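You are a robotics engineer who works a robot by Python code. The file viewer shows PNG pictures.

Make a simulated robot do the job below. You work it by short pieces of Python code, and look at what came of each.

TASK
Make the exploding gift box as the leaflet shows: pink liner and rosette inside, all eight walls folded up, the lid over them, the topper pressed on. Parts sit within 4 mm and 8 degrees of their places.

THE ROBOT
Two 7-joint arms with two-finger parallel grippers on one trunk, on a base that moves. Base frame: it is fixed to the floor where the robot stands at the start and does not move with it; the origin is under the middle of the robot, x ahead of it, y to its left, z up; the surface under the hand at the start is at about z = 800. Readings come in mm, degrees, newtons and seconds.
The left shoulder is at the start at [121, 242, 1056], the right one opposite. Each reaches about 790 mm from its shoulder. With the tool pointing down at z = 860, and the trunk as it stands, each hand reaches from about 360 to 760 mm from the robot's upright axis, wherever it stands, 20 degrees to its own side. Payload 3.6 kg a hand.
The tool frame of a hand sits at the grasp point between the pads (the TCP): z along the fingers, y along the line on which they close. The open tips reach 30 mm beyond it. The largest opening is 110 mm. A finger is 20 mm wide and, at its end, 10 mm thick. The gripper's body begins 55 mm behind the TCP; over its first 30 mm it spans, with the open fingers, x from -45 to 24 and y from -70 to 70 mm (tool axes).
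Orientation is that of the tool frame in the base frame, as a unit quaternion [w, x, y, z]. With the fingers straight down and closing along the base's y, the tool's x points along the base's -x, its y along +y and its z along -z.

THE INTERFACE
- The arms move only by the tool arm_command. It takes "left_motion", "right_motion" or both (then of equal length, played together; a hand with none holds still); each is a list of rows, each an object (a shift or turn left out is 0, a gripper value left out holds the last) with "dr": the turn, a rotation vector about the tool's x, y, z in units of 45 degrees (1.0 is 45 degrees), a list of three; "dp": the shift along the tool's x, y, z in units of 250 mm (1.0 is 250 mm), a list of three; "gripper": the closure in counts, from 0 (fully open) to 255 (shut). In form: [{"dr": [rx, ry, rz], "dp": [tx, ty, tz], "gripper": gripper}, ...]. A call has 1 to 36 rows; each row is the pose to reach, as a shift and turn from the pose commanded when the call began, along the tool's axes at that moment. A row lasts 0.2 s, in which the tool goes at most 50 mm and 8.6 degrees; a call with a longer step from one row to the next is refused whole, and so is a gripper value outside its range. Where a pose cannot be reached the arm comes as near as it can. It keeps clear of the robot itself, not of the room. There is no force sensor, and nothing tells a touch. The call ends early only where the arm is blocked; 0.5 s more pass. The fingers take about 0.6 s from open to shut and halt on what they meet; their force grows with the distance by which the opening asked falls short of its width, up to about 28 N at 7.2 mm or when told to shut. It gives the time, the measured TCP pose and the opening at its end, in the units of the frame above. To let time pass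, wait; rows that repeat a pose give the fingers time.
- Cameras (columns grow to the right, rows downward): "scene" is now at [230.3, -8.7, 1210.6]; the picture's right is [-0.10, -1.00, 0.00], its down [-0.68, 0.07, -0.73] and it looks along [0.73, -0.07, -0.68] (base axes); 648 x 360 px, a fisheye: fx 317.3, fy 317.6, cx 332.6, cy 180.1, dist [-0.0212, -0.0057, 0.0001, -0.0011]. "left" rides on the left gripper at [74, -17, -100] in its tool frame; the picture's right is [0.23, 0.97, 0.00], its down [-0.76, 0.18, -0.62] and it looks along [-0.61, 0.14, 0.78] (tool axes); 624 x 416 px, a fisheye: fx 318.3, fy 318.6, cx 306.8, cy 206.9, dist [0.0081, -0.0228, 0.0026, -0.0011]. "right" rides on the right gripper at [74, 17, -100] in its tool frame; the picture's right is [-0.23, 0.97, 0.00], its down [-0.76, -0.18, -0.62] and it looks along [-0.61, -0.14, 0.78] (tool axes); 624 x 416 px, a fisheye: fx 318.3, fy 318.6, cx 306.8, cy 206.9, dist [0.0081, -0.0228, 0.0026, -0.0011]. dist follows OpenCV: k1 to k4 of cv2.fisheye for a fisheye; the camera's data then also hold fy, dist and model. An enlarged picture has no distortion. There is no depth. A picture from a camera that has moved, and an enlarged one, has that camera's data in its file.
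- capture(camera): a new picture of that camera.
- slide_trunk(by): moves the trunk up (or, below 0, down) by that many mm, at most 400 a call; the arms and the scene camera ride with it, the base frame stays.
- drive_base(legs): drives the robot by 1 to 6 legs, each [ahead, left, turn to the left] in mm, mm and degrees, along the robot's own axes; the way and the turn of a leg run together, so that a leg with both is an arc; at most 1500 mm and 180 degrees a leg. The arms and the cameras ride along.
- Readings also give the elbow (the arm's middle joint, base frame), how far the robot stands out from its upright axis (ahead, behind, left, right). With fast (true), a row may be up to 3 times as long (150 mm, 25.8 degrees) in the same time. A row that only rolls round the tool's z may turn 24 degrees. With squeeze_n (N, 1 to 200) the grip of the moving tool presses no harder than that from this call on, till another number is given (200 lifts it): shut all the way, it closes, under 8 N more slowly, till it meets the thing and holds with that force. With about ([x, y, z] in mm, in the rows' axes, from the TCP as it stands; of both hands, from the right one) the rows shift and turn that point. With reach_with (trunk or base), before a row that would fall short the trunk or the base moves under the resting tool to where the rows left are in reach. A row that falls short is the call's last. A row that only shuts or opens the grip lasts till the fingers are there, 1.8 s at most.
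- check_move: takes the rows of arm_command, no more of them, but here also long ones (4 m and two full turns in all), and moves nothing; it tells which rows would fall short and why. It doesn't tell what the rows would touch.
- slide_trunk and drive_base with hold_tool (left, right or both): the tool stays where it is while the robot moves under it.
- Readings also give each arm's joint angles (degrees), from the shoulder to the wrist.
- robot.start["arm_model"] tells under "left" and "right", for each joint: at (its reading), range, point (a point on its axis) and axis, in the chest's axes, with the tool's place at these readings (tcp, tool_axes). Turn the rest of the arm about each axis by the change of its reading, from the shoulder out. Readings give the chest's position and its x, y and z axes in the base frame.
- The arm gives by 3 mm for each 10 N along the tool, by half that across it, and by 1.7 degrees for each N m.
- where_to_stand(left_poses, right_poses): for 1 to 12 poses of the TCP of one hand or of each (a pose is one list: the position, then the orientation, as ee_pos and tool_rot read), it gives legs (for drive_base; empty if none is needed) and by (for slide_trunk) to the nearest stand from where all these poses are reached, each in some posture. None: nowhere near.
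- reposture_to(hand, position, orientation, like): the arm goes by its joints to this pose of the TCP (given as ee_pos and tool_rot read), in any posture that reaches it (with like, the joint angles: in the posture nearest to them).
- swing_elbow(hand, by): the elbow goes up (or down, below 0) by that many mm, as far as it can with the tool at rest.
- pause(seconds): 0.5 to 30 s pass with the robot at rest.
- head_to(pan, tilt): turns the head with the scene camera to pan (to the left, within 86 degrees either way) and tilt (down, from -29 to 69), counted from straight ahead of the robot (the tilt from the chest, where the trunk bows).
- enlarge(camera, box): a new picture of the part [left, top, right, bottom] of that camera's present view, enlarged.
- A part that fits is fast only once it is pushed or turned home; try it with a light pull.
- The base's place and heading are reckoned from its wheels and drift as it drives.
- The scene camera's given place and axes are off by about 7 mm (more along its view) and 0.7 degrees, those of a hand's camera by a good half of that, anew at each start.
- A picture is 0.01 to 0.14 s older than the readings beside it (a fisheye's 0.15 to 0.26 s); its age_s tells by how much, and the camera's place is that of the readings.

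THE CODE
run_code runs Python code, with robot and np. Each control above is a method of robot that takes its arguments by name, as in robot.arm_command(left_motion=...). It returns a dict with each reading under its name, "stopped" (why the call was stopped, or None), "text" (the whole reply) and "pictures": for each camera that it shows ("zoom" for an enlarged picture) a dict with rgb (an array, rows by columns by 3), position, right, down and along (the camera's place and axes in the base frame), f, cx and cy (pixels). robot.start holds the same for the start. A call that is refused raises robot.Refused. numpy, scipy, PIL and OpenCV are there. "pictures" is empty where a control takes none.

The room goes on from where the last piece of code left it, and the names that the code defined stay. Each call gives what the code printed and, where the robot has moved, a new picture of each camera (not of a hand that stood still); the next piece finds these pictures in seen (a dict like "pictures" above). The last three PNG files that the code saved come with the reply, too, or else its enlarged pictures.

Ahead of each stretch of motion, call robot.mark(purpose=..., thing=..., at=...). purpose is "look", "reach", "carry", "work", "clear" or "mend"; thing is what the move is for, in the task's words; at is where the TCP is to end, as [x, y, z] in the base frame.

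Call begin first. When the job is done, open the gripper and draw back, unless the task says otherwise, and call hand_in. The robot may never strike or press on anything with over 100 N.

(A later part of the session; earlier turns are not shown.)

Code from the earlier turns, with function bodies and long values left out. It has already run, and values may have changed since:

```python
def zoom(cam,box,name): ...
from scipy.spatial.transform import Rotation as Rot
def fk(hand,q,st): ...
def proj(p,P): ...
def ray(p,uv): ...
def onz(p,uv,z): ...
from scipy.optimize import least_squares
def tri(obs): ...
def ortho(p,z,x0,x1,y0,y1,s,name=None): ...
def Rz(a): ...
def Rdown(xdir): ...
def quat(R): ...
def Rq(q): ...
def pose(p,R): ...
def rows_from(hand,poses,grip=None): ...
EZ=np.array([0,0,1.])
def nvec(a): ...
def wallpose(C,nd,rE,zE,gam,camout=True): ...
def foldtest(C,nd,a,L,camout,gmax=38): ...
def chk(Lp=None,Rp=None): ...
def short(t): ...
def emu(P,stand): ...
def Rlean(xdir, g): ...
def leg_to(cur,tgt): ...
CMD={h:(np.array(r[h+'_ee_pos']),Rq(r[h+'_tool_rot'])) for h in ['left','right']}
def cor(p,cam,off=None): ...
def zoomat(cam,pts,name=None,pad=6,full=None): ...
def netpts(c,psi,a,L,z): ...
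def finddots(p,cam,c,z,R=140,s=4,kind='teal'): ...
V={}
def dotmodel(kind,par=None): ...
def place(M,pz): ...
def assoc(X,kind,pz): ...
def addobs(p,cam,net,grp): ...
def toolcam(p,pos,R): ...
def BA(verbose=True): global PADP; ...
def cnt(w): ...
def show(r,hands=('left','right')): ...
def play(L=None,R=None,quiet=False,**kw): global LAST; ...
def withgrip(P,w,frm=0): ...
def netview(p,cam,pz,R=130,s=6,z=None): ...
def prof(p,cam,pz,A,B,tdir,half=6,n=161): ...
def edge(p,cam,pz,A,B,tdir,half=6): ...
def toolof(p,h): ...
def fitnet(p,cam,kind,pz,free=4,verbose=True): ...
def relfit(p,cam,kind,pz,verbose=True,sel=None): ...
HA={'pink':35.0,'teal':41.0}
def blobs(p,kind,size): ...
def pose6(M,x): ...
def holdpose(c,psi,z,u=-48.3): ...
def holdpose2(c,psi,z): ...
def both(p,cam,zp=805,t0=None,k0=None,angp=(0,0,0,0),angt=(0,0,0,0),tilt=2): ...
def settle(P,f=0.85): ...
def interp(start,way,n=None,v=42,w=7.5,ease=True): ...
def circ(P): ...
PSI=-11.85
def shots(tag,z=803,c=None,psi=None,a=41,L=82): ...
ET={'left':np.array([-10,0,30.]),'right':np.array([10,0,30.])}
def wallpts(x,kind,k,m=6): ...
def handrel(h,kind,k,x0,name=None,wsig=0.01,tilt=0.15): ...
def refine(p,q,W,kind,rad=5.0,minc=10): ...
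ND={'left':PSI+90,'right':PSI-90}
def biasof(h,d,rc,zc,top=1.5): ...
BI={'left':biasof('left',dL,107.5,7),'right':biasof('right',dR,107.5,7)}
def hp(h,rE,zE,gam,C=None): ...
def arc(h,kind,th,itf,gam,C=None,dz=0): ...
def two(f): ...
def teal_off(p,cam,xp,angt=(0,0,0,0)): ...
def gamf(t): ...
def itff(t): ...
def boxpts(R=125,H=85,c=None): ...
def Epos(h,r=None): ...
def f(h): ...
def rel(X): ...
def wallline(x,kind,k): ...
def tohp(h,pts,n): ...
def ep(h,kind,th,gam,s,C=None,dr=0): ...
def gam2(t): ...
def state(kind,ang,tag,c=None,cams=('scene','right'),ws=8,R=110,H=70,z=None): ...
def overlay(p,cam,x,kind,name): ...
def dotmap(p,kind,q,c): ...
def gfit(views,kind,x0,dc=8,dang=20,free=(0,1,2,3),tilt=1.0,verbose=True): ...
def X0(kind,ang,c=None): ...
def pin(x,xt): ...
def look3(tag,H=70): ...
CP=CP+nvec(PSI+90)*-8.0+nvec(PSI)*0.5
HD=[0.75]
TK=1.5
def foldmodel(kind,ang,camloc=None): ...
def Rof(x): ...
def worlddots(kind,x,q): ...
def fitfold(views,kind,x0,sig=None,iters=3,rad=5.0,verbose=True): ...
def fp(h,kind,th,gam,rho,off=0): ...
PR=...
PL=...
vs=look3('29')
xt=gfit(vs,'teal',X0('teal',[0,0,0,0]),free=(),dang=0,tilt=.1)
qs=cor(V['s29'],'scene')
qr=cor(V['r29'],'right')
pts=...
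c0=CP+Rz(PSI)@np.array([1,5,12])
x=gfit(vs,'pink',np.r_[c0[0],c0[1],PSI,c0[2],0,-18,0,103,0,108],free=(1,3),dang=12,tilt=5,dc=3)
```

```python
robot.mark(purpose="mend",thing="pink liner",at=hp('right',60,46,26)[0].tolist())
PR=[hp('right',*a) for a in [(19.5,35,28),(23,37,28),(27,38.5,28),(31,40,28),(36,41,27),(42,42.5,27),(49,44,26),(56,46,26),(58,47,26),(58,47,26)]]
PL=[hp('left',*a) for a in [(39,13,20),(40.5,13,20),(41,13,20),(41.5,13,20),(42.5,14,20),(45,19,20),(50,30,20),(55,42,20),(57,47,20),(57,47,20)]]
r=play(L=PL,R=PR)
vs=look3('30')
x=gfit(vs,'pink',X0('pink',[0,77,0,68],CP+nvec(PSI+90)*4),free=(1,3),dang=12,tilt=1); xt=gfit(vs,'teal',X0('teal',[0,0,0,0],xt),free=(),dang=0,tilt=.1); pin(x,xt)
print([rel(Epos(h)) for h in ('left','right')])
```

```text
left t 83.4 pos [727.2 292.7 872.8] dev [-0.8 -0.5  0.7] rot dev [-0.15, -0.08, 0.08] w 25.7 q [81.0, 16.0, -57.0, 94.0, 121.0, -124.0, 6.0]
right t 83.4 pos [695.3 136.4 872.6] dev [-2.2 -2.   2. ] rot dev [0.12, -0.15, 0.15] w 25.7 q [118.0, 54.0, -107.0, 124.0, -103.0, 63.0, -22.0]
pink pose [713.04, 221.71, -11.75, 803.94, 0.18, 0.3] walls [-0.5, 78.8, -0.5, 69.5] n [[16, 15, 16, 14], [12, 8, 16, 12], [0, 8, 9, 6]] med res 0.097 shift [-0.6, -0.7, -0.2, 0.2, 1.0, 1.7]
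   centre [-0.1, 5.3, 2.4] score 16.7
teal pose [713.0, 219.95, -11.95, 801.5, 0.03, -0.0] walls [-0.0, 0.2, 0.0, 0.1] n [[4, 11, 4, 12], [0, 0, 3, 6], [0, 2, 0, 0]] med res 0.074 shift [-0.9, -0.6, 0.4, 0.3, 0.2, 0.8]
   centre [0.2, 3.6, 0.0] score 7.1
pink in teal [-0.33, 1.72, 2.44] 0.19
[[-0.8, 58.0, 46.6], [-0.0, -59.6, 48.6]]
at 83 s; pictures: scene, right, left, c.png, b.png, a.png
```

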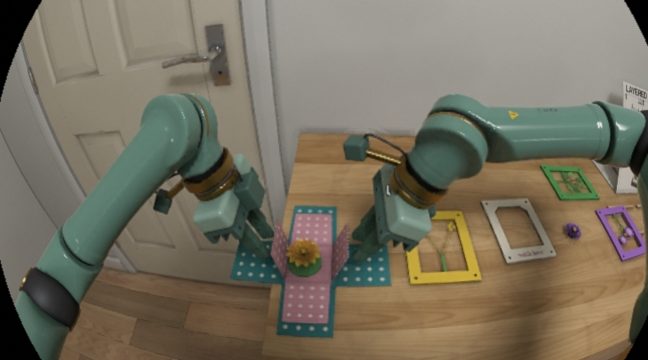

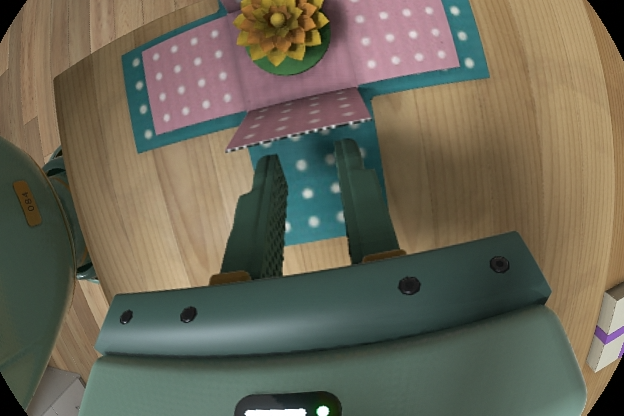

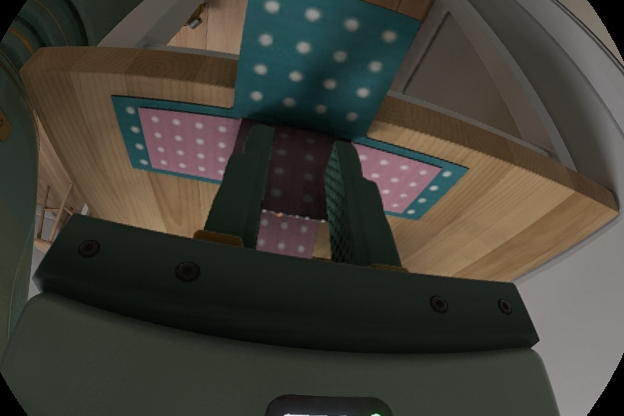

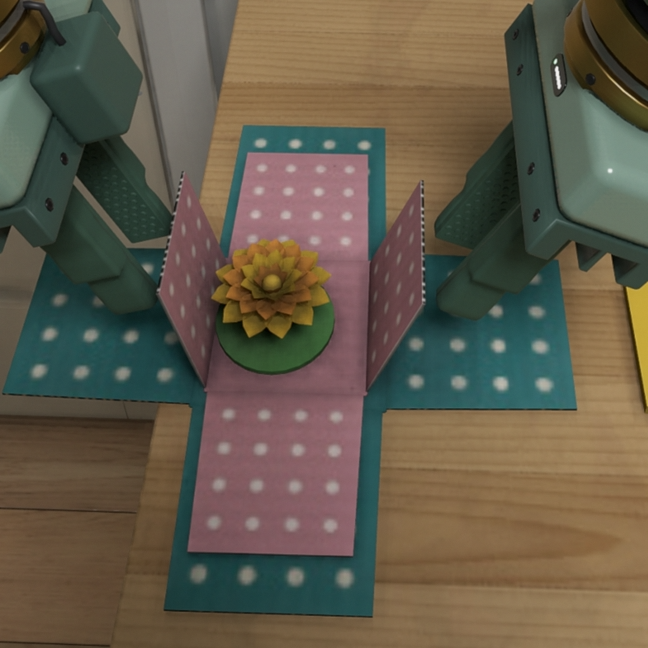

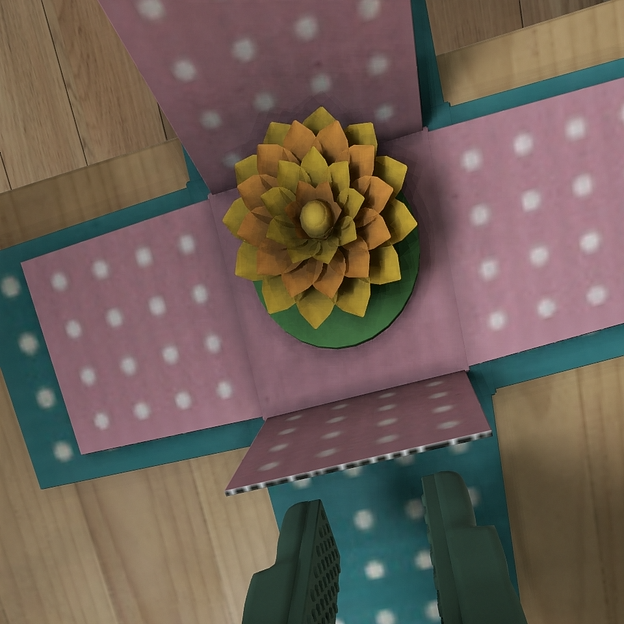

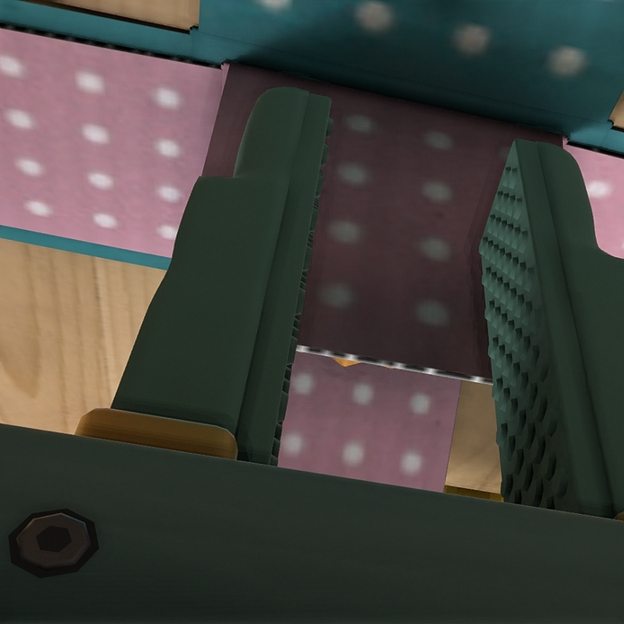

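```python
CP=CP+nvec(PSI+90)*5.0
robot.mark(purpose="work",thing="pink walls",at=fp('right','pink',107,24,57)[0].tolist())
seqq=[(76,67,17,20),(80,75,17,18),(85,82,17,18),(90,89,18,18),(95,95,20,20),(100,100,22,22),(104,104,23,23),(106.5,107,24,24),(106.5,107,24,24)]
PL=[fp('left','pink',a,g1,ro) for (a,b,g1,g2),ro in zip(seqq,np.linspace(50,45,9))]
PR=[fp('right','pink',b,g2,ro) for (a,b,g1,g2),ro in zip(seqq,[56,58,58,58,57,56,55,54,54])]
PR=[hp('right',64,51,23)]+PR; PL=[hp('left',51,48,19)]+PL
print(chk(PL,PR))
r=play(L=PL,R=PR)
vs=look3('31')
x=gfit(vs,'pink',X0('pink',[0,106,0,106]),free=(1,3),dang=10,tilt=2); xt=gfit(vs,'teal',X0('teal',[0,0,0,0],xt),free=(),dang=0,tilt=.1); pin(x,xt)
print([rel(Epos(h)) for h in ('left','right')])
```

```text
every row is in reach
left t 85.7 pos [722.5 264.7 870.3] dev [ 0.1 -1.7  2.5] rot dev [0.19, -0.07, -0.09] w 25.7 q [78.0, 12.0, -55.0, 93.0, 118.0, -122.0, 5.0]
right t 85.7 pos [705.9 180.3 877. ] dev [-0.6 -1.   0. ] rot dev [-0.26, 0.3, 0.04] w 25.7 q [118.0, 43.0, -105.0, 118.0, -104.0, 66.0, -18.0]
pink pose [713.85, 222.19, -11.85, 802.96, 0.24, -0.22] walls [0.3, 108.7, -0.2, 105.3] n [[13, 1, 16, 8], [12, 9, 15, 6], [6, 12, 13, 0]] med res 0.074 shift [1.1, -1.8, -0.6, -0.1, -0.1, 0.0]
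   centre [0.5, 0.9, 1.5] score 14.5
teal pose [713.42, 220.06, -12.01, 801.18, 0.01, -0.08] walls [-0.0, 0.2, -0.1, 0.2] n [[4, 13, 4, 16], [0, 9, 4, 8], [0, 4, 0, 0]] med res 0.072 shift [1.0, -1.8, -0.4, -0.3, -0.1, 0.3]
   centre [0.6, -1.2, -0.3] score 9.4
pink in teal [-0.02, 2.18, 1.78] 0.16
[[0.3, 23.1, 45.4], [1.3, -20.5, 52.0]]
at 86 s; pictures: scene, right, left, c.png, b.png, a.png
```

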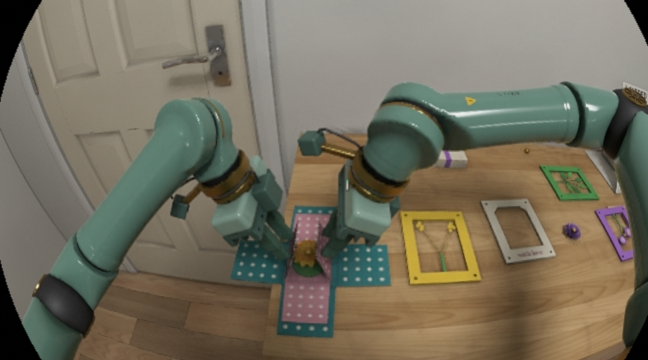

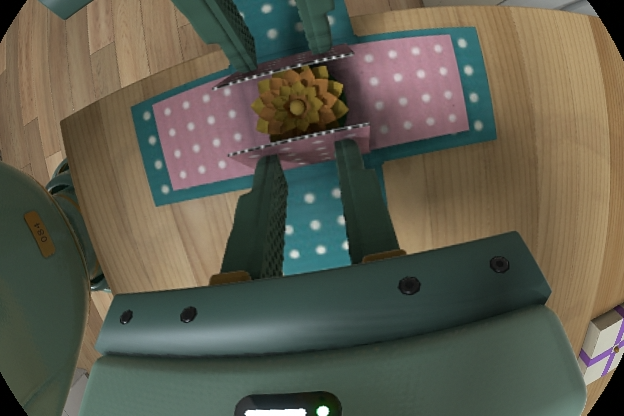

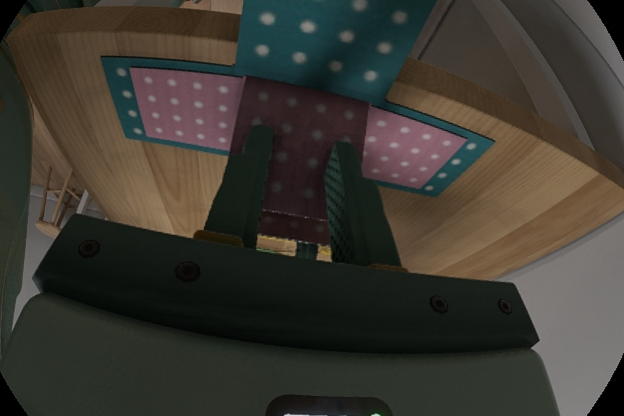

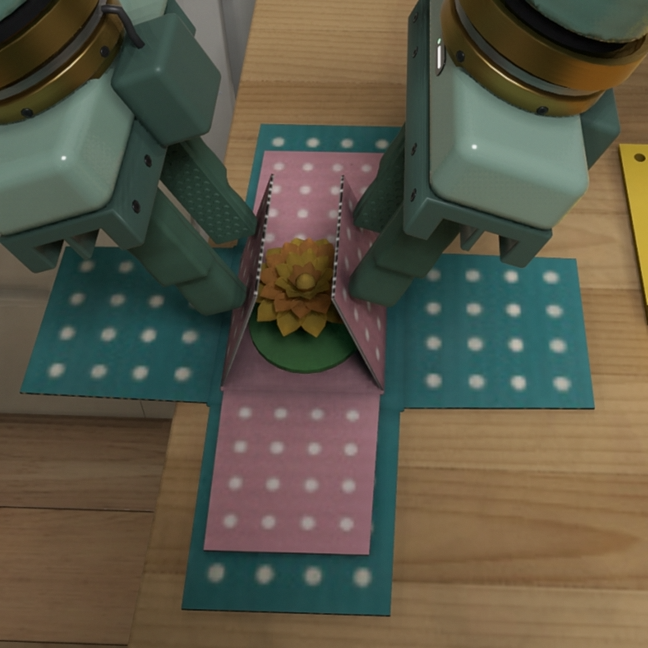

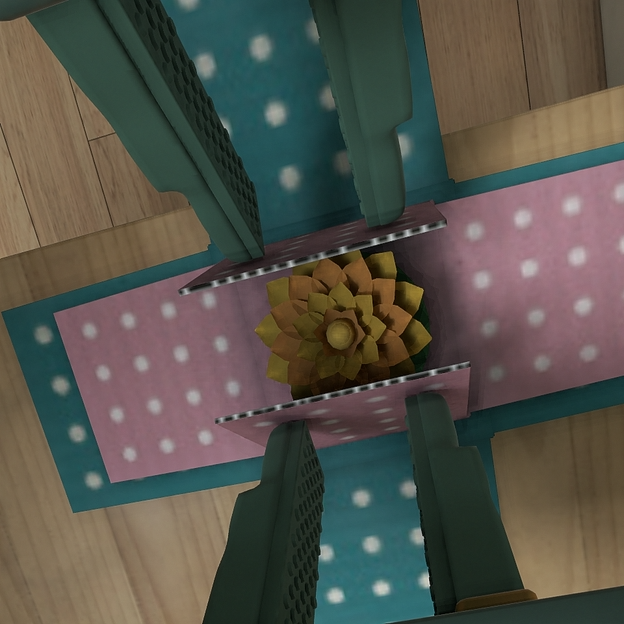

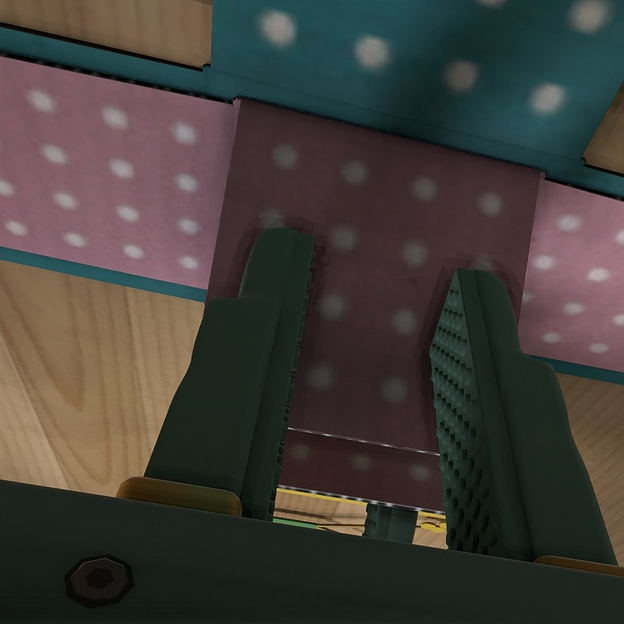

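```python
robot.pause(seconds=4)
PR=[hp('right',*a) for a in [(25,52,24),(34,53,22),(45,53,20),(57,53,17),(68,52,14),(78,50,11),(86,48,8),(92,46,6),(94,45,5),(94,45,5)]]
PL=[hp('left',*a) for a in [(27,44,24),(34,44,22),(42,43,21),(49,40,20),(48,26,20),(44,13,20),(41,10,20),(38,10,20),(36.9,10,20),(36.9,10,20)]]
r=play(L=PL,R=PR)
vs=look3('32')
x=gfit(vs,'pink',X0('pink',[0,80,0,74]),free=(1,3),dang=14,tilt=.3); xt=gfit(vs,'teal',X0('teal',[0,0,0,0],xt),free=(),dang=0,tilt=.1); pin(x,xt)
print([rel(Epos(h)) for h in ('left','right')])
```

```text
left t 92.1 pos [724.4 276.8 835.9] dev [-0.5 -1.6  0.8] rot dev [-0.14, 0.08, 0.05] w 25.7 q [75.0, 13.0, -56.0, 92.0, 114.0, -122.0, 2.0]
right t 92.1 pos [692.9 116.7 874.8] dev [-0.2 -0.7 -0.2] rot dev [-0.03, -0.04, -0.1] w 25.7 q [126.0, 43.0, -113.0, 119.0, -105.0, 83.0, -25.0]
pink pose [713.13, 220.92, -11.72, 804.19, 0.3, 0.44] walls [-0.3, 81.0, -0.1, 67.5] n [[16, 16, 16, 0], [0, 0, 1, 7], [0, 2, 12, 0]] med res 0.103 shift [1.1, -0.0, 1.5, -0.3, -0.2, -1.0]
   centre [0.1, -0.4, 2.7] score 11.8
teal pose [713.56, 219.81, -11.9, 800.98, 0.07, 0.01] walls [0.1, 0.3, -0.0, 0.2] n [[4, 7, 4, 15], [0, 0, 4, 16], [0, 5, 0, 0]] med res 0.063 shift [0.2, -1.5, -0.2, -1.0, 0.0, 0.7]
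   centre [0.8, -1.4, -0.5] score 8.5
pink in teal [-0.65, 0.99, 3.21] 0.18
[[-0.3, 36.8, 9.7], [1.8, -94.0, 44.3]]
at 92 s; pictures: scene, right, left, c.png, b.png, a.png
```

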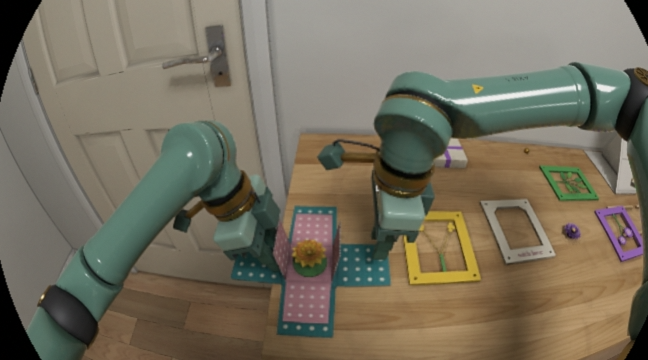

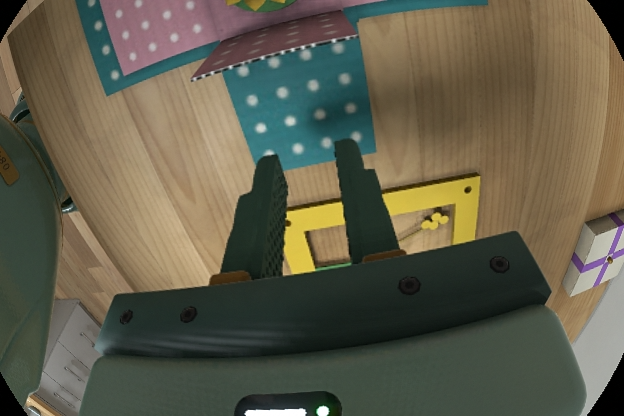

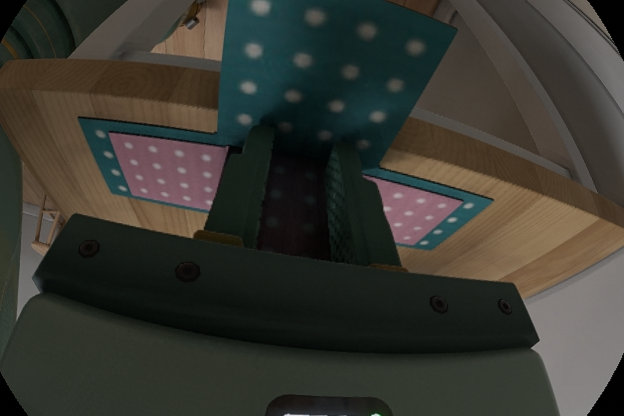

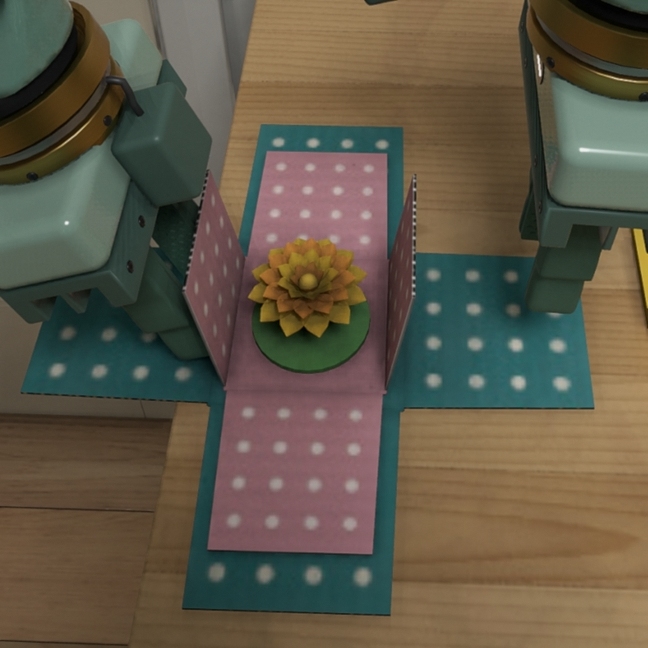

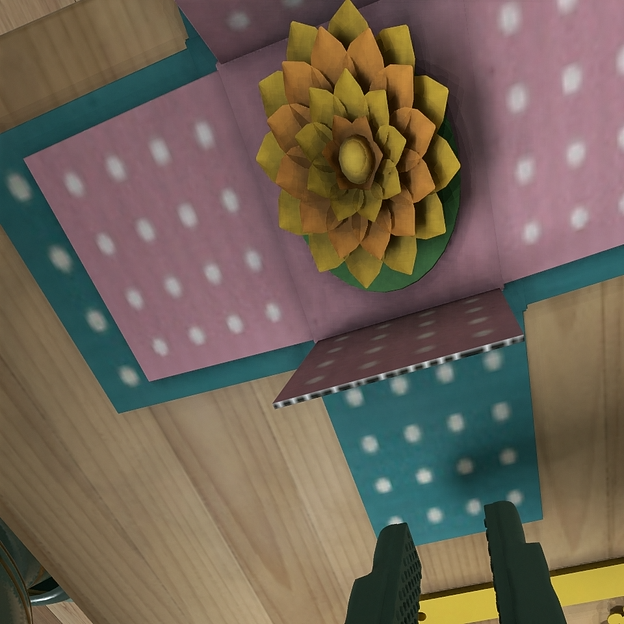

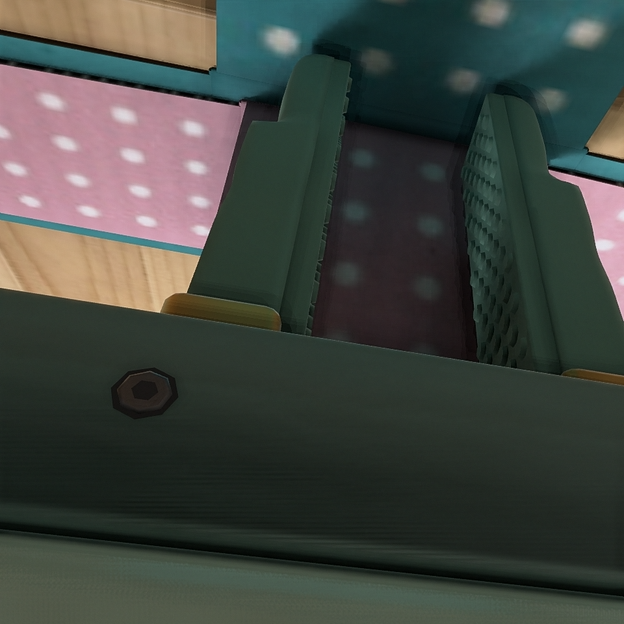

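```python
qs=cor(V['s32'],'scene'); qr=cor(V['r32'],'right')
for k,(a,b) in {'R tip near':((414,292),(274,406)),'R tip far':((415,176),(524,339)),'R hinge near':((386,391),(314,342)),'bead':((307,281),(354,159))}.items():
    X,e=tri([(qs,a),(qr,b)]); print(k,rel(X),e)
x=fitfold(vs,'pink',X0('pink',[0,80,0,80]),sig=[2,2,1,.3,.1,.1,.1,3,.1,3],iters=4,rad=4); pin(x,xt)
```

```text
R tip near [-29.8, -47.5, 68.8] [0.6 0.6]
R tip far [33.0, -47.7, 65.1] [0.9 0.9]
R hinge near [-33.9, -36.4, 1.5] [0.5 0.5]
bead [0.8, -1.2, 30.7] [0.8 0.8]
pink pose [713.25, 220.92, -11.7, 803.93, 0.35, 0.29] walls [-0.0, 81.1, -0.2, 83.1] n [[16, 16, 16, 0], [6, 1, 16, 6], [0, 2, 13, 0]] med res 0.096 shift [0.8, -1.6, -1.5, -0.5, -0.3, -0.9]
pink in teal [-0.54, 1.02, 2.95] 0.2
at 92 s; pictures: none, as the robot has not moved
```

```python
CAMOUT={'left':True,'right':False}
def hp(h,rE,zE,gam,C=None,nd=None,camout=None):
    p,R=wallpose(CP if C is None else C,ND[h] if nd is None else nd,rE,zE,gam,CAMOUT[h] if camout is None else camout); return (p-BI[h],R)
def polar(nd,r_,z_): return CP+nvec(nd)*r_+EZ*z_
wl=[hp('left',52,14,17),hp('left',78,22,8,nd=PSI+100),hp('left',92,24,2,nd=PSI+122),hp('left',102,22,0,nd=PSI+148),hp('left',107,15,0,nd=PSI+170),hp('left',107.5,7,0,nd=PSI+180)]
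wr=[(polar(PSI+a,r_,z_+30)-BI['right'],Rdown(PSI+xx)) for a,r_,z_,xx in [(-68,108,38,68),(-45,114,30,45),(-22,117,22,22),(-7,117.5,14,7)]]+[hp('right',107.5,7,0,nd=PSI,camout=True)]
n=17
PL=interp(CMD['left'],wl,n=n); PR=interp(CMD['right'],wr,n=n)
ND={'left':PSI+180,'right':PSI}; CAMOUT['right']=True; ET['right']=np.array([-10,0,30.])
def foldrows(kind,TH):
    return two(lambda h:[ep(h,kind,t,gam3(t),s3(t)) for t in TH])
def gam3(t): return float(np.interp(t,[0,72,80,86,95,107,112],[-0.7,-0.7,2,7,16,24,26]))
def s3(t): return float(np.interp(t,[0,20,45,70,90,107],[0.75,1.5,5,10,13,16]))
fr=foldrows('pink',[0,30,60,72,80,86,95,107]); ft=foldrows('teal',[0,30,60,72,80,86,95,111])
print(chk(PL+fr['L']+ft['L'],PR+fr['R']+ft['R']))
def steps(P,h):
    Q=[CMD[h]]+P; return round(max(np.linalg.norm(b[0]-a[0]) for a,b in zip(Q,Q[1:])),1),round(max(np.degrees(Rot.from_matrix(a[1].T@b[1]).magnitude()) for a,b in zip(Q,Q[1:])),1)
print(steps(PL,'left'),steps(PR,'right'))
```

```text
every row is in reach
(np.float64(15.7), np.float64(6.6)) (np.float64(12.9), np.float64(6.1))
at 92 s; pictures: scene
```

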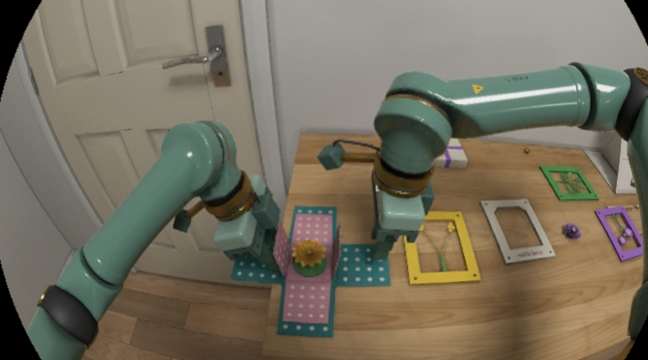

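```python
robot.mark(purpose="reach",thing="pink walls",at=PR[-1][0].tolist())
r=play(L=PL,R=PR)
XP=X0('pink',[0,81,0,81]); KW={'left':2,'right':0}
dL,_=handrel('left','pink',2,XP,'a.png'); dR,_=handrel('right','pink',0,XP,'b.png')
V['s33']=zoomat('scene',boxpts(110,70),'c.png')
print([rel(Epos(h)) for h in ('left','right')])
```

```text
left t 96.3 pos [598.1 246.3 838.5] dev [-0.2 -0.9  1.2] rot dev [0.2, -0.25, -0.2] w 25.7 q [101.0, 9.0, -92.0, 113.0, 120.0, -110.0, 123.0]
right t 96.3 pos [829.5 197.4 838.7] dev [-0.5 -0.1  0.7] rot dev [0.1, -0.13, -0.21] w 25.7 q [114.0, 16.0, -111.0, 72.0, -103.0, 90.0, 44.0]
pink pose [714.47, 219.8, -11.83, 803.6, 0.1, -0.03] walls [0.0, 81.0, 0.0, 81.0] n [[0, 0, 11, 0]] med res 0.034 shift []
left E: r 107.91 lat -0.86 above top 6.14 yaw 0.07
pink pose [713.79, 219.75, -11.81, 802.04, -0.09, -0.02] walls [0.0, 81.0, 0.0, 81.0] n [[7, 0, 0, 0]] med res 0.032 shift []
right E: r 109.36 lat 0.54 above top 6.01 yaw 0.32
[[-107.6, 0.9, 7.0], [108.9, 0.5, 7.2]]
at 96 s; pictures: scene, right, left, a.png, b.png, c.png
```

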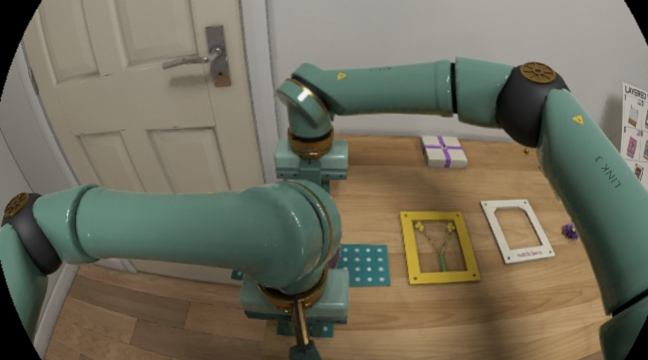

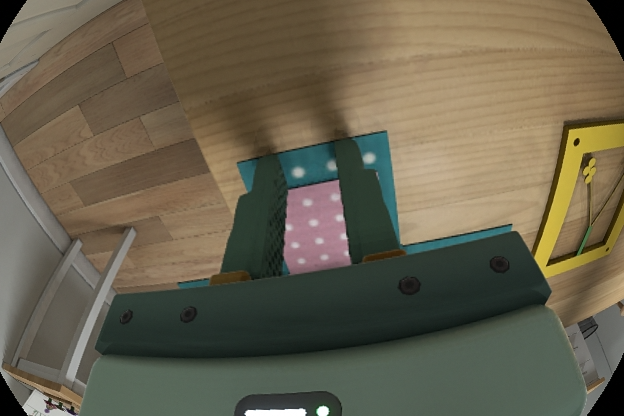

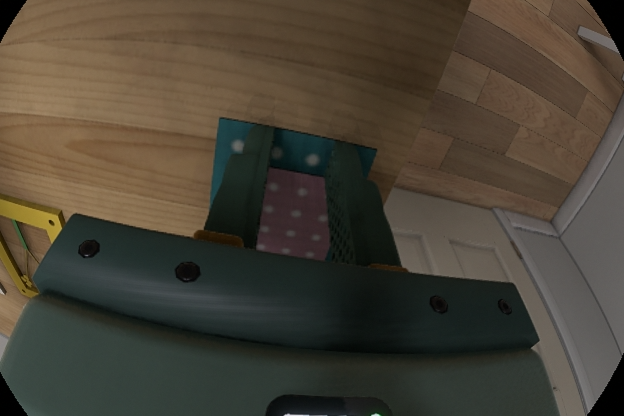

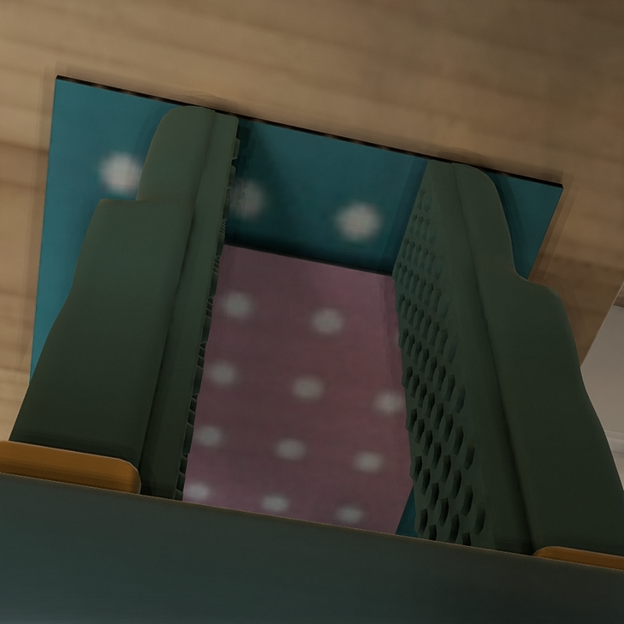

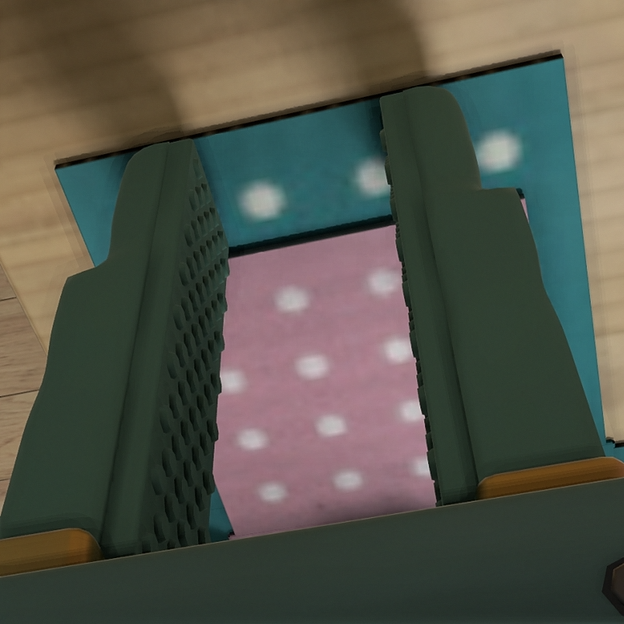

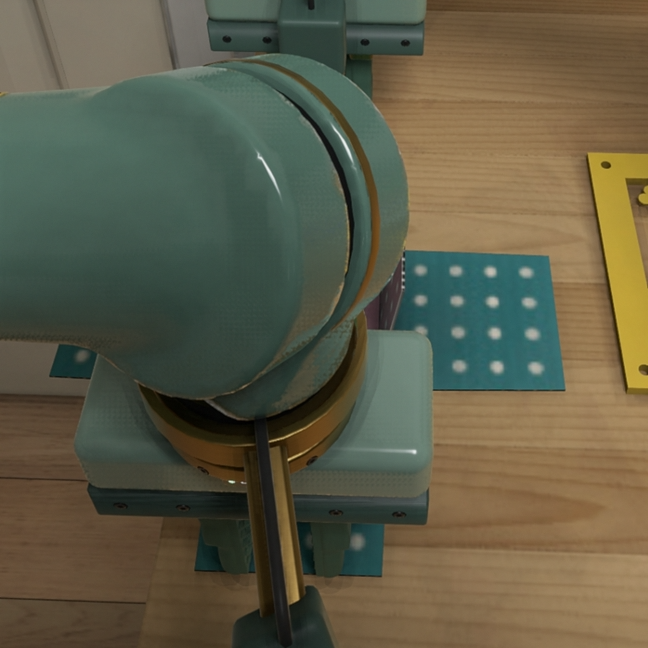

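```python
BI['left']=BI['left']+biasof('left',dL,107.5,7); BI['right']=BI['right']+biasof('right',dR,107.5,7); print(BI)
PL=interp(CMD['left'],[hp('left',104.4,-0.2,-0.7)],n=5);PR=interp(CMD['right'],[hp('right',104.4,-0.2,-0.7)],n=5)
r=play(L=PL,R=PR)
dL,_=handrel('left','pink',2,XP,'a.png'); dR,_=handrel('right','pink',0,XP,'b.png')
print([rel(Epos(h)) for h in ('left','right')])
```

```text
{'left': array([-0.4, -0.8,  1.8]), 'right': array([ 0.1, -0.1,  1. ])}
left t 97.4 pos [601.6 244.4 831.6] dev [-0.4 -1.2  2. ] rot dev [0.06, 0.21, -0.08] w 25.7 q [100.0, 8.0, -92.0, 111.0, 120.0, -109.0, 121.0]
right t 97.4 pos [824.4 198.4 833. ] dev [-0.3  0.3  2.6] rot dev [0.09, 0.12, -0.08] w 25.6 q [114.0, 16.0, -111.0, 74.0, -104.0, 88.0, 46.0]
pink pose [712.87, 220.13, -11.79, 802.92, 0.11, -0.01] walls [0.0, 81.0, 0.0, 81.0] n [[0, 0, 8, 0]] med res 0.054 shift []
left E: r 105.00 lat 0.47 above top -0.46 yaw 0.25
pink pose [712.99, 221.49, -11.93, 802.8, -0.19, -0.01] walls [0.0, 81.0, 0.0, 81.0] n [[8, 0, 0, 0]] med res 0.036 shift []
right E: r 105.59 lat 0.19 above top -0.49 yaw 0.25
[[-104.4, -0.4, -0.1], [103.9, 0.4, 1.4]]
at 97 s; pictures: scene, right, left, a.png, b.png
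```

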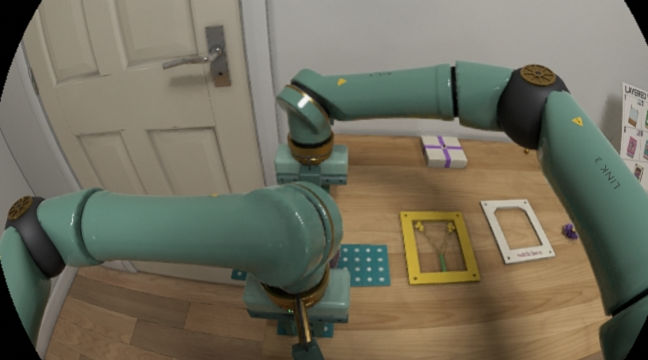

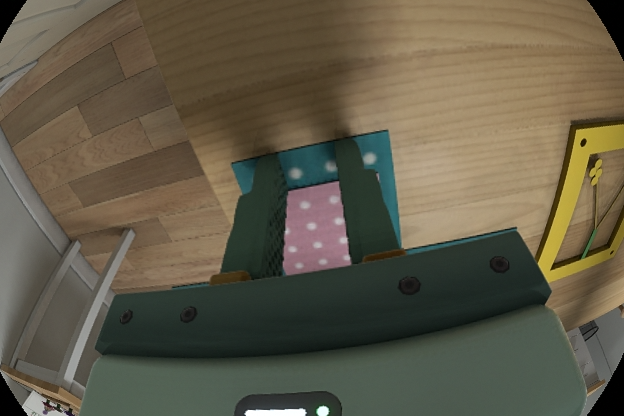

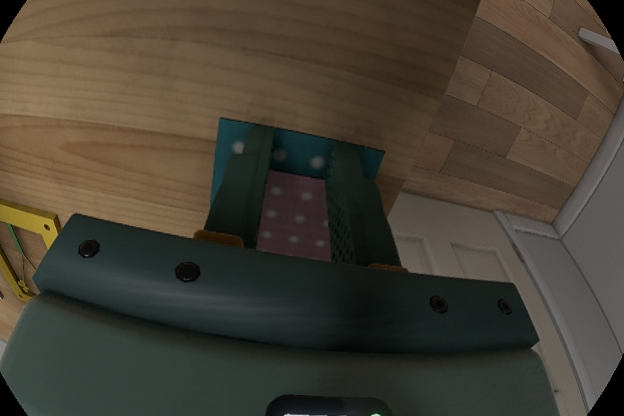

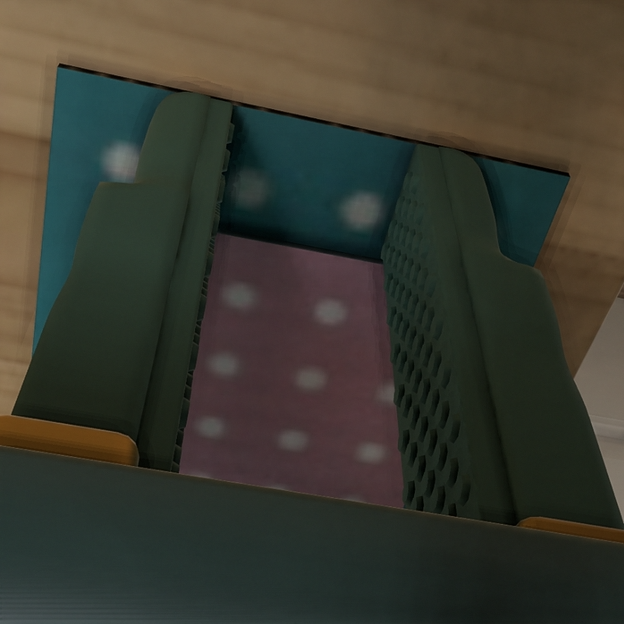

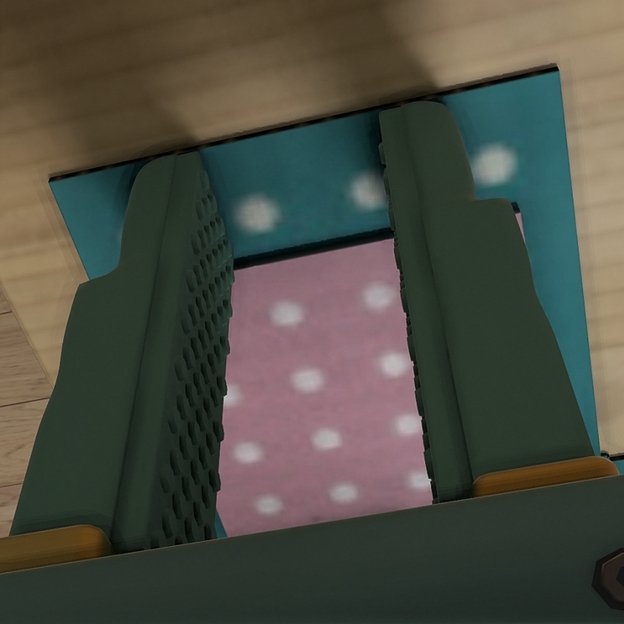

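```python
for h,d in (('left',dL),('right',dR)): BI[h]=BI[h]+nvec(ND[h])*(d[0]-104.4)+EZ*0.7
robot.mark(purpose="work",thing="pink walls",at=fp('right','pink',107,24,52)[0].tolist())
r=play(**two(lambda h:[hp(h,104.2,-0.4,-0.7),arc(h,'pink',0,0,-0.7,dz=-0.3),arc(h,'pink',0,1.1,-0.7,dz=-0.3)]+[arc(h,'pink',t,1.1,-0.7) for t in (1,3,6,10,14,18,21,22)]))
def handwalls(kind,ang,ws=10,names=('a.png','b.png'),c=None):
    out={}
    for h,nm in zip(('left','right'),names):
        x0=X0(kind,ang,c); k=KW[h]
        p=zoomat(h,wallpts(x0,kind,k),nm)
        out[h]=gfit([(p,h)],kind,x0,dc=3,dang=ws,free=(k,),tilt=0.3)
    return out
o=handwalls('pink',[22,81,22,81])
print([rel(Epos(h)) for h in ('left','right')])
```

```text
left t 99.9 pos [608.7 243.1 855.5] dev [-1.  -0.8  1.4] rot dev [0.32, 0.42, -0.21] w 25.7 q [104.0, 8.0, -91.0, 110.0, 124.0, -110.0, 120.0]
right t 99.9 pos [816.  198.6 855.5] dev [-0.4 -1.3  0.6] rot dev [-0.09, -0.44, -0.1] w 25.7 q [117.0, 17.0, -110.0, 78.0, -104.0, 90.0, 47.0]
pink pose [712.58, 220.92, -11.96, 805.01, 0.01, 0.01] walls [22.0, 81.0, 22.4, 81.0] n [[0, 0, 10, 0]] med res 0.015 shift []
   centre [-0.4, -0.6, 3.5] score 1.5
pink pose [713.02, 220.46, -11.94, 803.92, 0.02, 0.0] walls [22.2, 80.9, 22.0, 81.0] n [[8, 1, 0, 0]] med res 0.035 shift []
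   centre [0.1, -0.9, 2.4] score 1.7
[[-97.3, -0.1, 23.8], [96.0, -1.1, 23.8]]
at 100 s; pictures: scene, right, left, a.png, b.png
```

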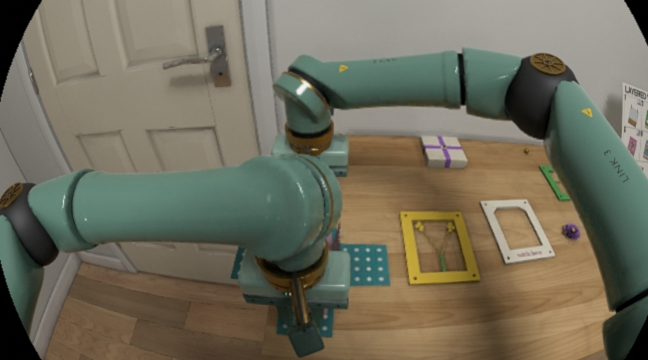

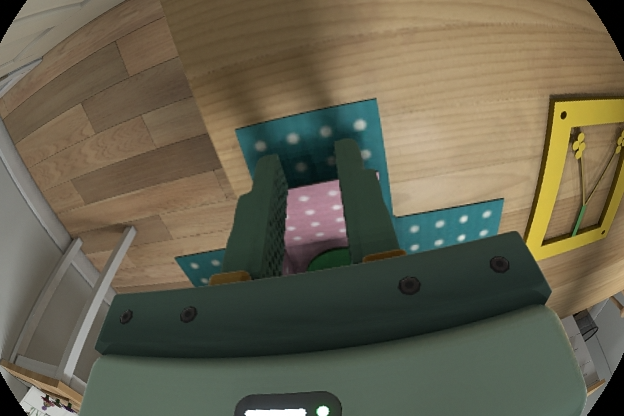

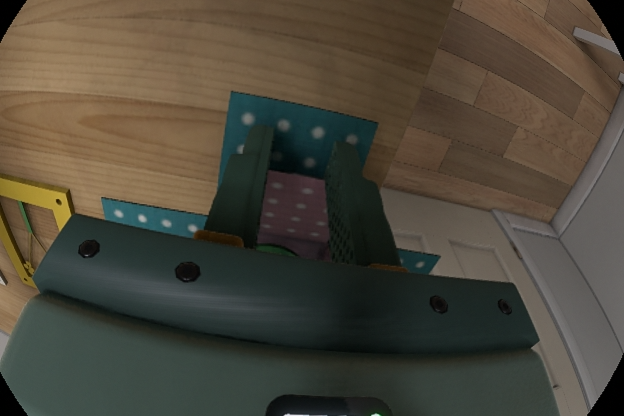

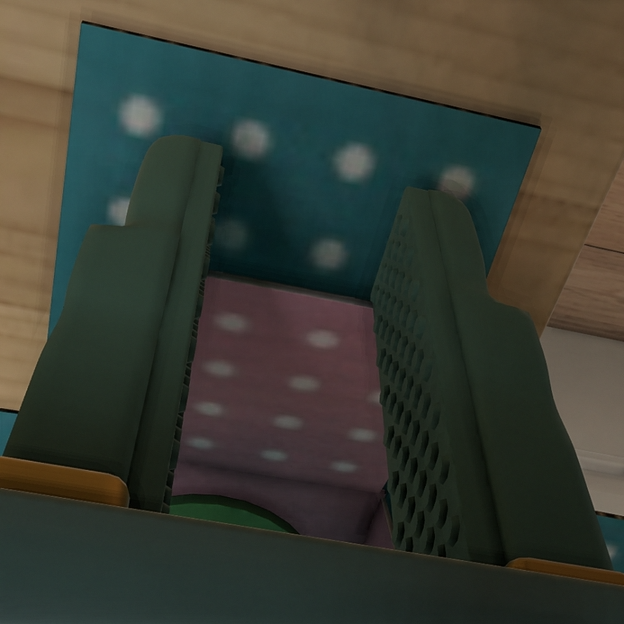

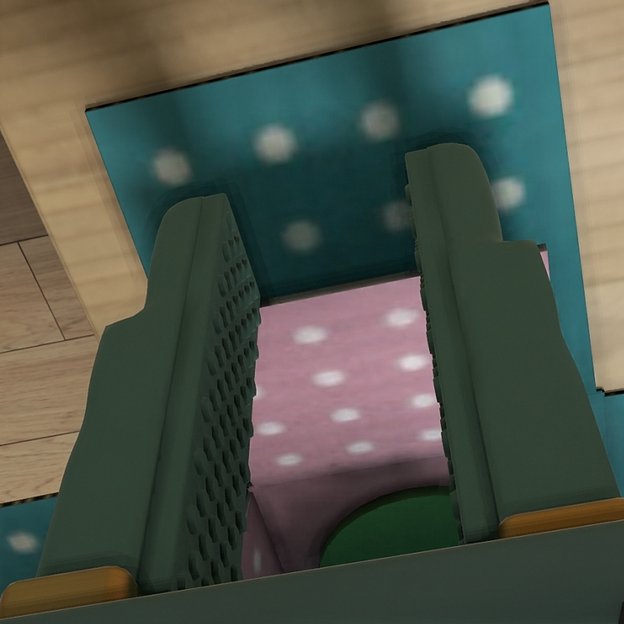

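```python
def itf2(t): return float(np.interp(t,[22,35,45,55,65,75,85,107],[1.1,1.6,2.7,4.6,7,9.5,12,15]))
TH=[26,31,36,41,46,51,56,61,66,71,75,79,82,83]
mv=two(lambda h:[arc(h,'pink',t,itf2(t),gam3(t)) for t in TH]); print(chk(mv['L'],mv['R']))
r=play(**mv)
V['l34']=zoomat('left',boxpts(50,70),'a.png');V['r34']=zoomat('right',boxpts(50,70),'b.png');V['s34']=zoomat('scene',boxpts(110,70),'c.png')
vs=[(V['r34'],'right'),(V['l34'],'left')]
x=gfit(vs,'pink',X0('pink',[83,81,83,81]),free=(0,2),dang=14,tilt=2)
print([rel(Epos(h)) for h in ('left','right')])
```

```text
every row is in reach
left t 103.3 pos [659.9 231.9 884.9] dev [-0.5 -1.4  0.9] rot dev [0.03, 0.12, -0.21] w 25.7 q [106.0, 7.0, -87.0, 102.0, 123.0, -112.0, 115.0]
right t 103.3 pos [764.8 210.4 885.1] dev [-0.9 -0.1  0.3] rot dev [0.02, 0.22, 0.02] w 25.7 q [120.0, 20.0, -107.0, 87.0, -100.0, 95.0, 51.0]
pink pose [711.87, 220.28, -11.31, 803.04, 0.16, -0.11] walls [84.2, 81.0, 84.1, 80.3] n [[10, 0, 2, 4], [5, 0, 7, 3]] med res 0.06 shift [-0.4, 0.7, 0.5]
   centre [-1.0, -1.3, 1.5] score 2.3
[[-42.0, -0.7, 54.3], [40.4, -0.2, 54.5]]
at 103 s; pictures: scene, right, left, a.png, b.png, c.png
```

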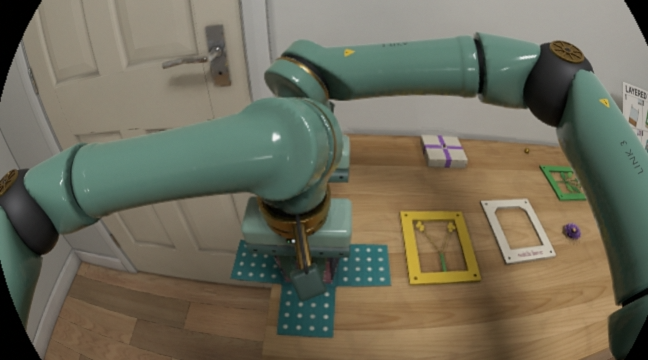

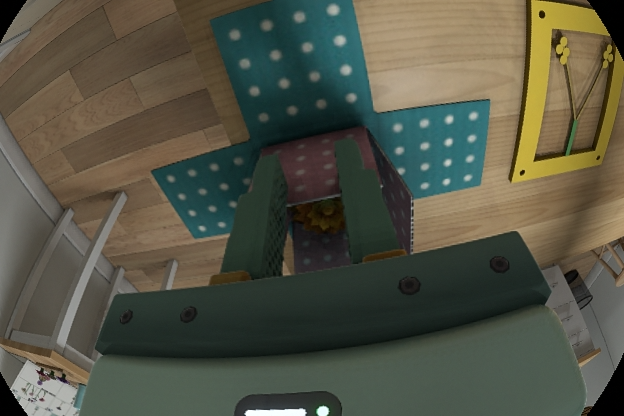

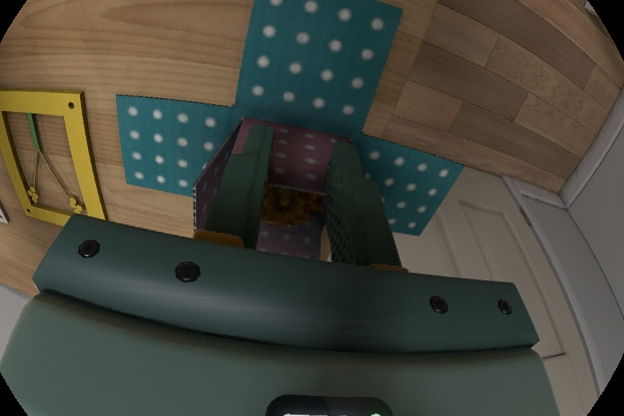

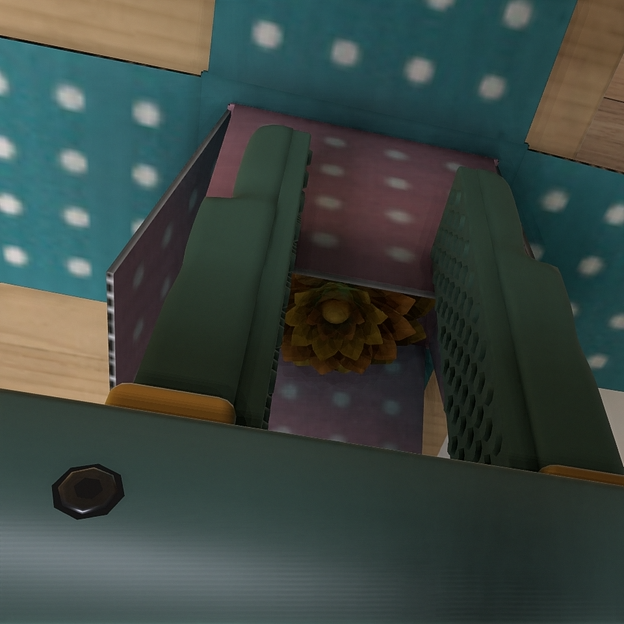

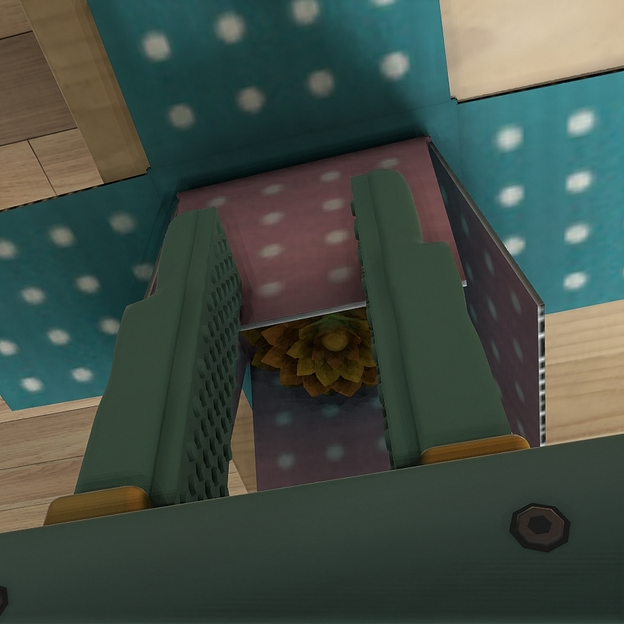

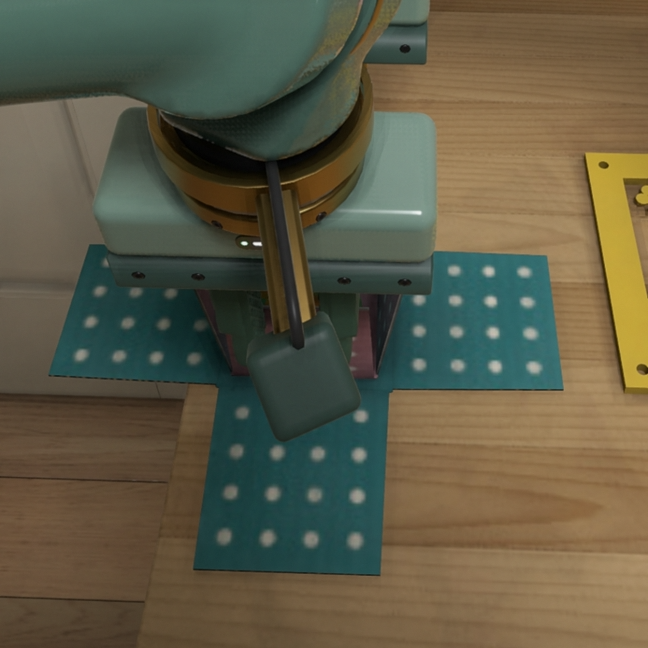

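```python
mv=two(lambda h:[fp(h,'pink',t,gam3(t),ro) for t,ro in [(87,55),(91,54),(95,53.5),(99,53),(102.5,52.5),(105.5,52),(107.3,52),(107.3,52)]]); print(chk(mv['L'],mv['R']))
r=play(**mv)
def lookh(tag,H=70,R=50):
    V['l'+tag]=zoomat('left',boxpts(R,H),'a.png');V['r'+tag]=zoomat('right',boxpts(R,H),'b.png');V['s'+tag]=zoomat('scene',boxpts(110,H),'c.png')
    return [(V['r'+tag],'right'),(V['l'+tag],'left'),(V['s'+tag],'scene')]
vs=lookh('35')
x=gfit(vs,'pink',X0('pink',[107,81,107,81]),free=(0,2),dang=10,tilt=2); xt=gfit(vs,'teal',X0('teal',[0,0,0,0],xt),free=(),dang=0,tilt=.1); pin(x,xt)
print([rel(Epos(h)) for h in ('left','right')])
```

```text
every row is in reach
left t 105.0 pos [671.1 229.  874.4] dev [-2.3 -1.6  1.5] rot dev [0.03, -0.13, 0.13] w 25.7 q [103.0, 9.0, -90.0, 114.0, 99.0, -110.0, 124.0]
right t 105.0 pos [753.8 211.9 876.1] dev [ 1.1 -1.3  2.4] rot dev [0.11, -0.47, -0.03] w 25.7 q [115.0, 17.0, -107.0, 74.0, -89.0, 106.0, 34.0]
pink pose [709.91, 219.77, -11.49, 805.9, -0.54, -0.14] walls [105.0, 80.2, 106.0, 80.1] n [[9, 3, 1, 2], [3, 1, 8, 5], [0, 0, 2, 0]] med res 0.072 shift [1.7, 0.1, -1.9, 0.2, 0.6, -0.1]
   centre [-2.8, -2.2, 4.4] score 3.3
teal pose [711.35, 219.2, -11.99, 804.08, -0.14, -0.07] walls [-0.3, 0.7, -0.0, 0.3] n [[7, 10, 0, 8], [0, 5, 6, 9], [0, 5, 7, 13]] med res 0.095 shift [2.3, -0.2, -2.4, 1.9, 0.2, -2.9]
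   centre [-1.3, -2.5, 2.6] score 11.0
pink in teal [-1.52, 0.26, 1.82] 0.5
[[-21.3, -1.1, 49.7], [20.6, -0.8, 51.1]]
at 105 s; pictures: scene, right, left, a.png, b.png, c.png
```

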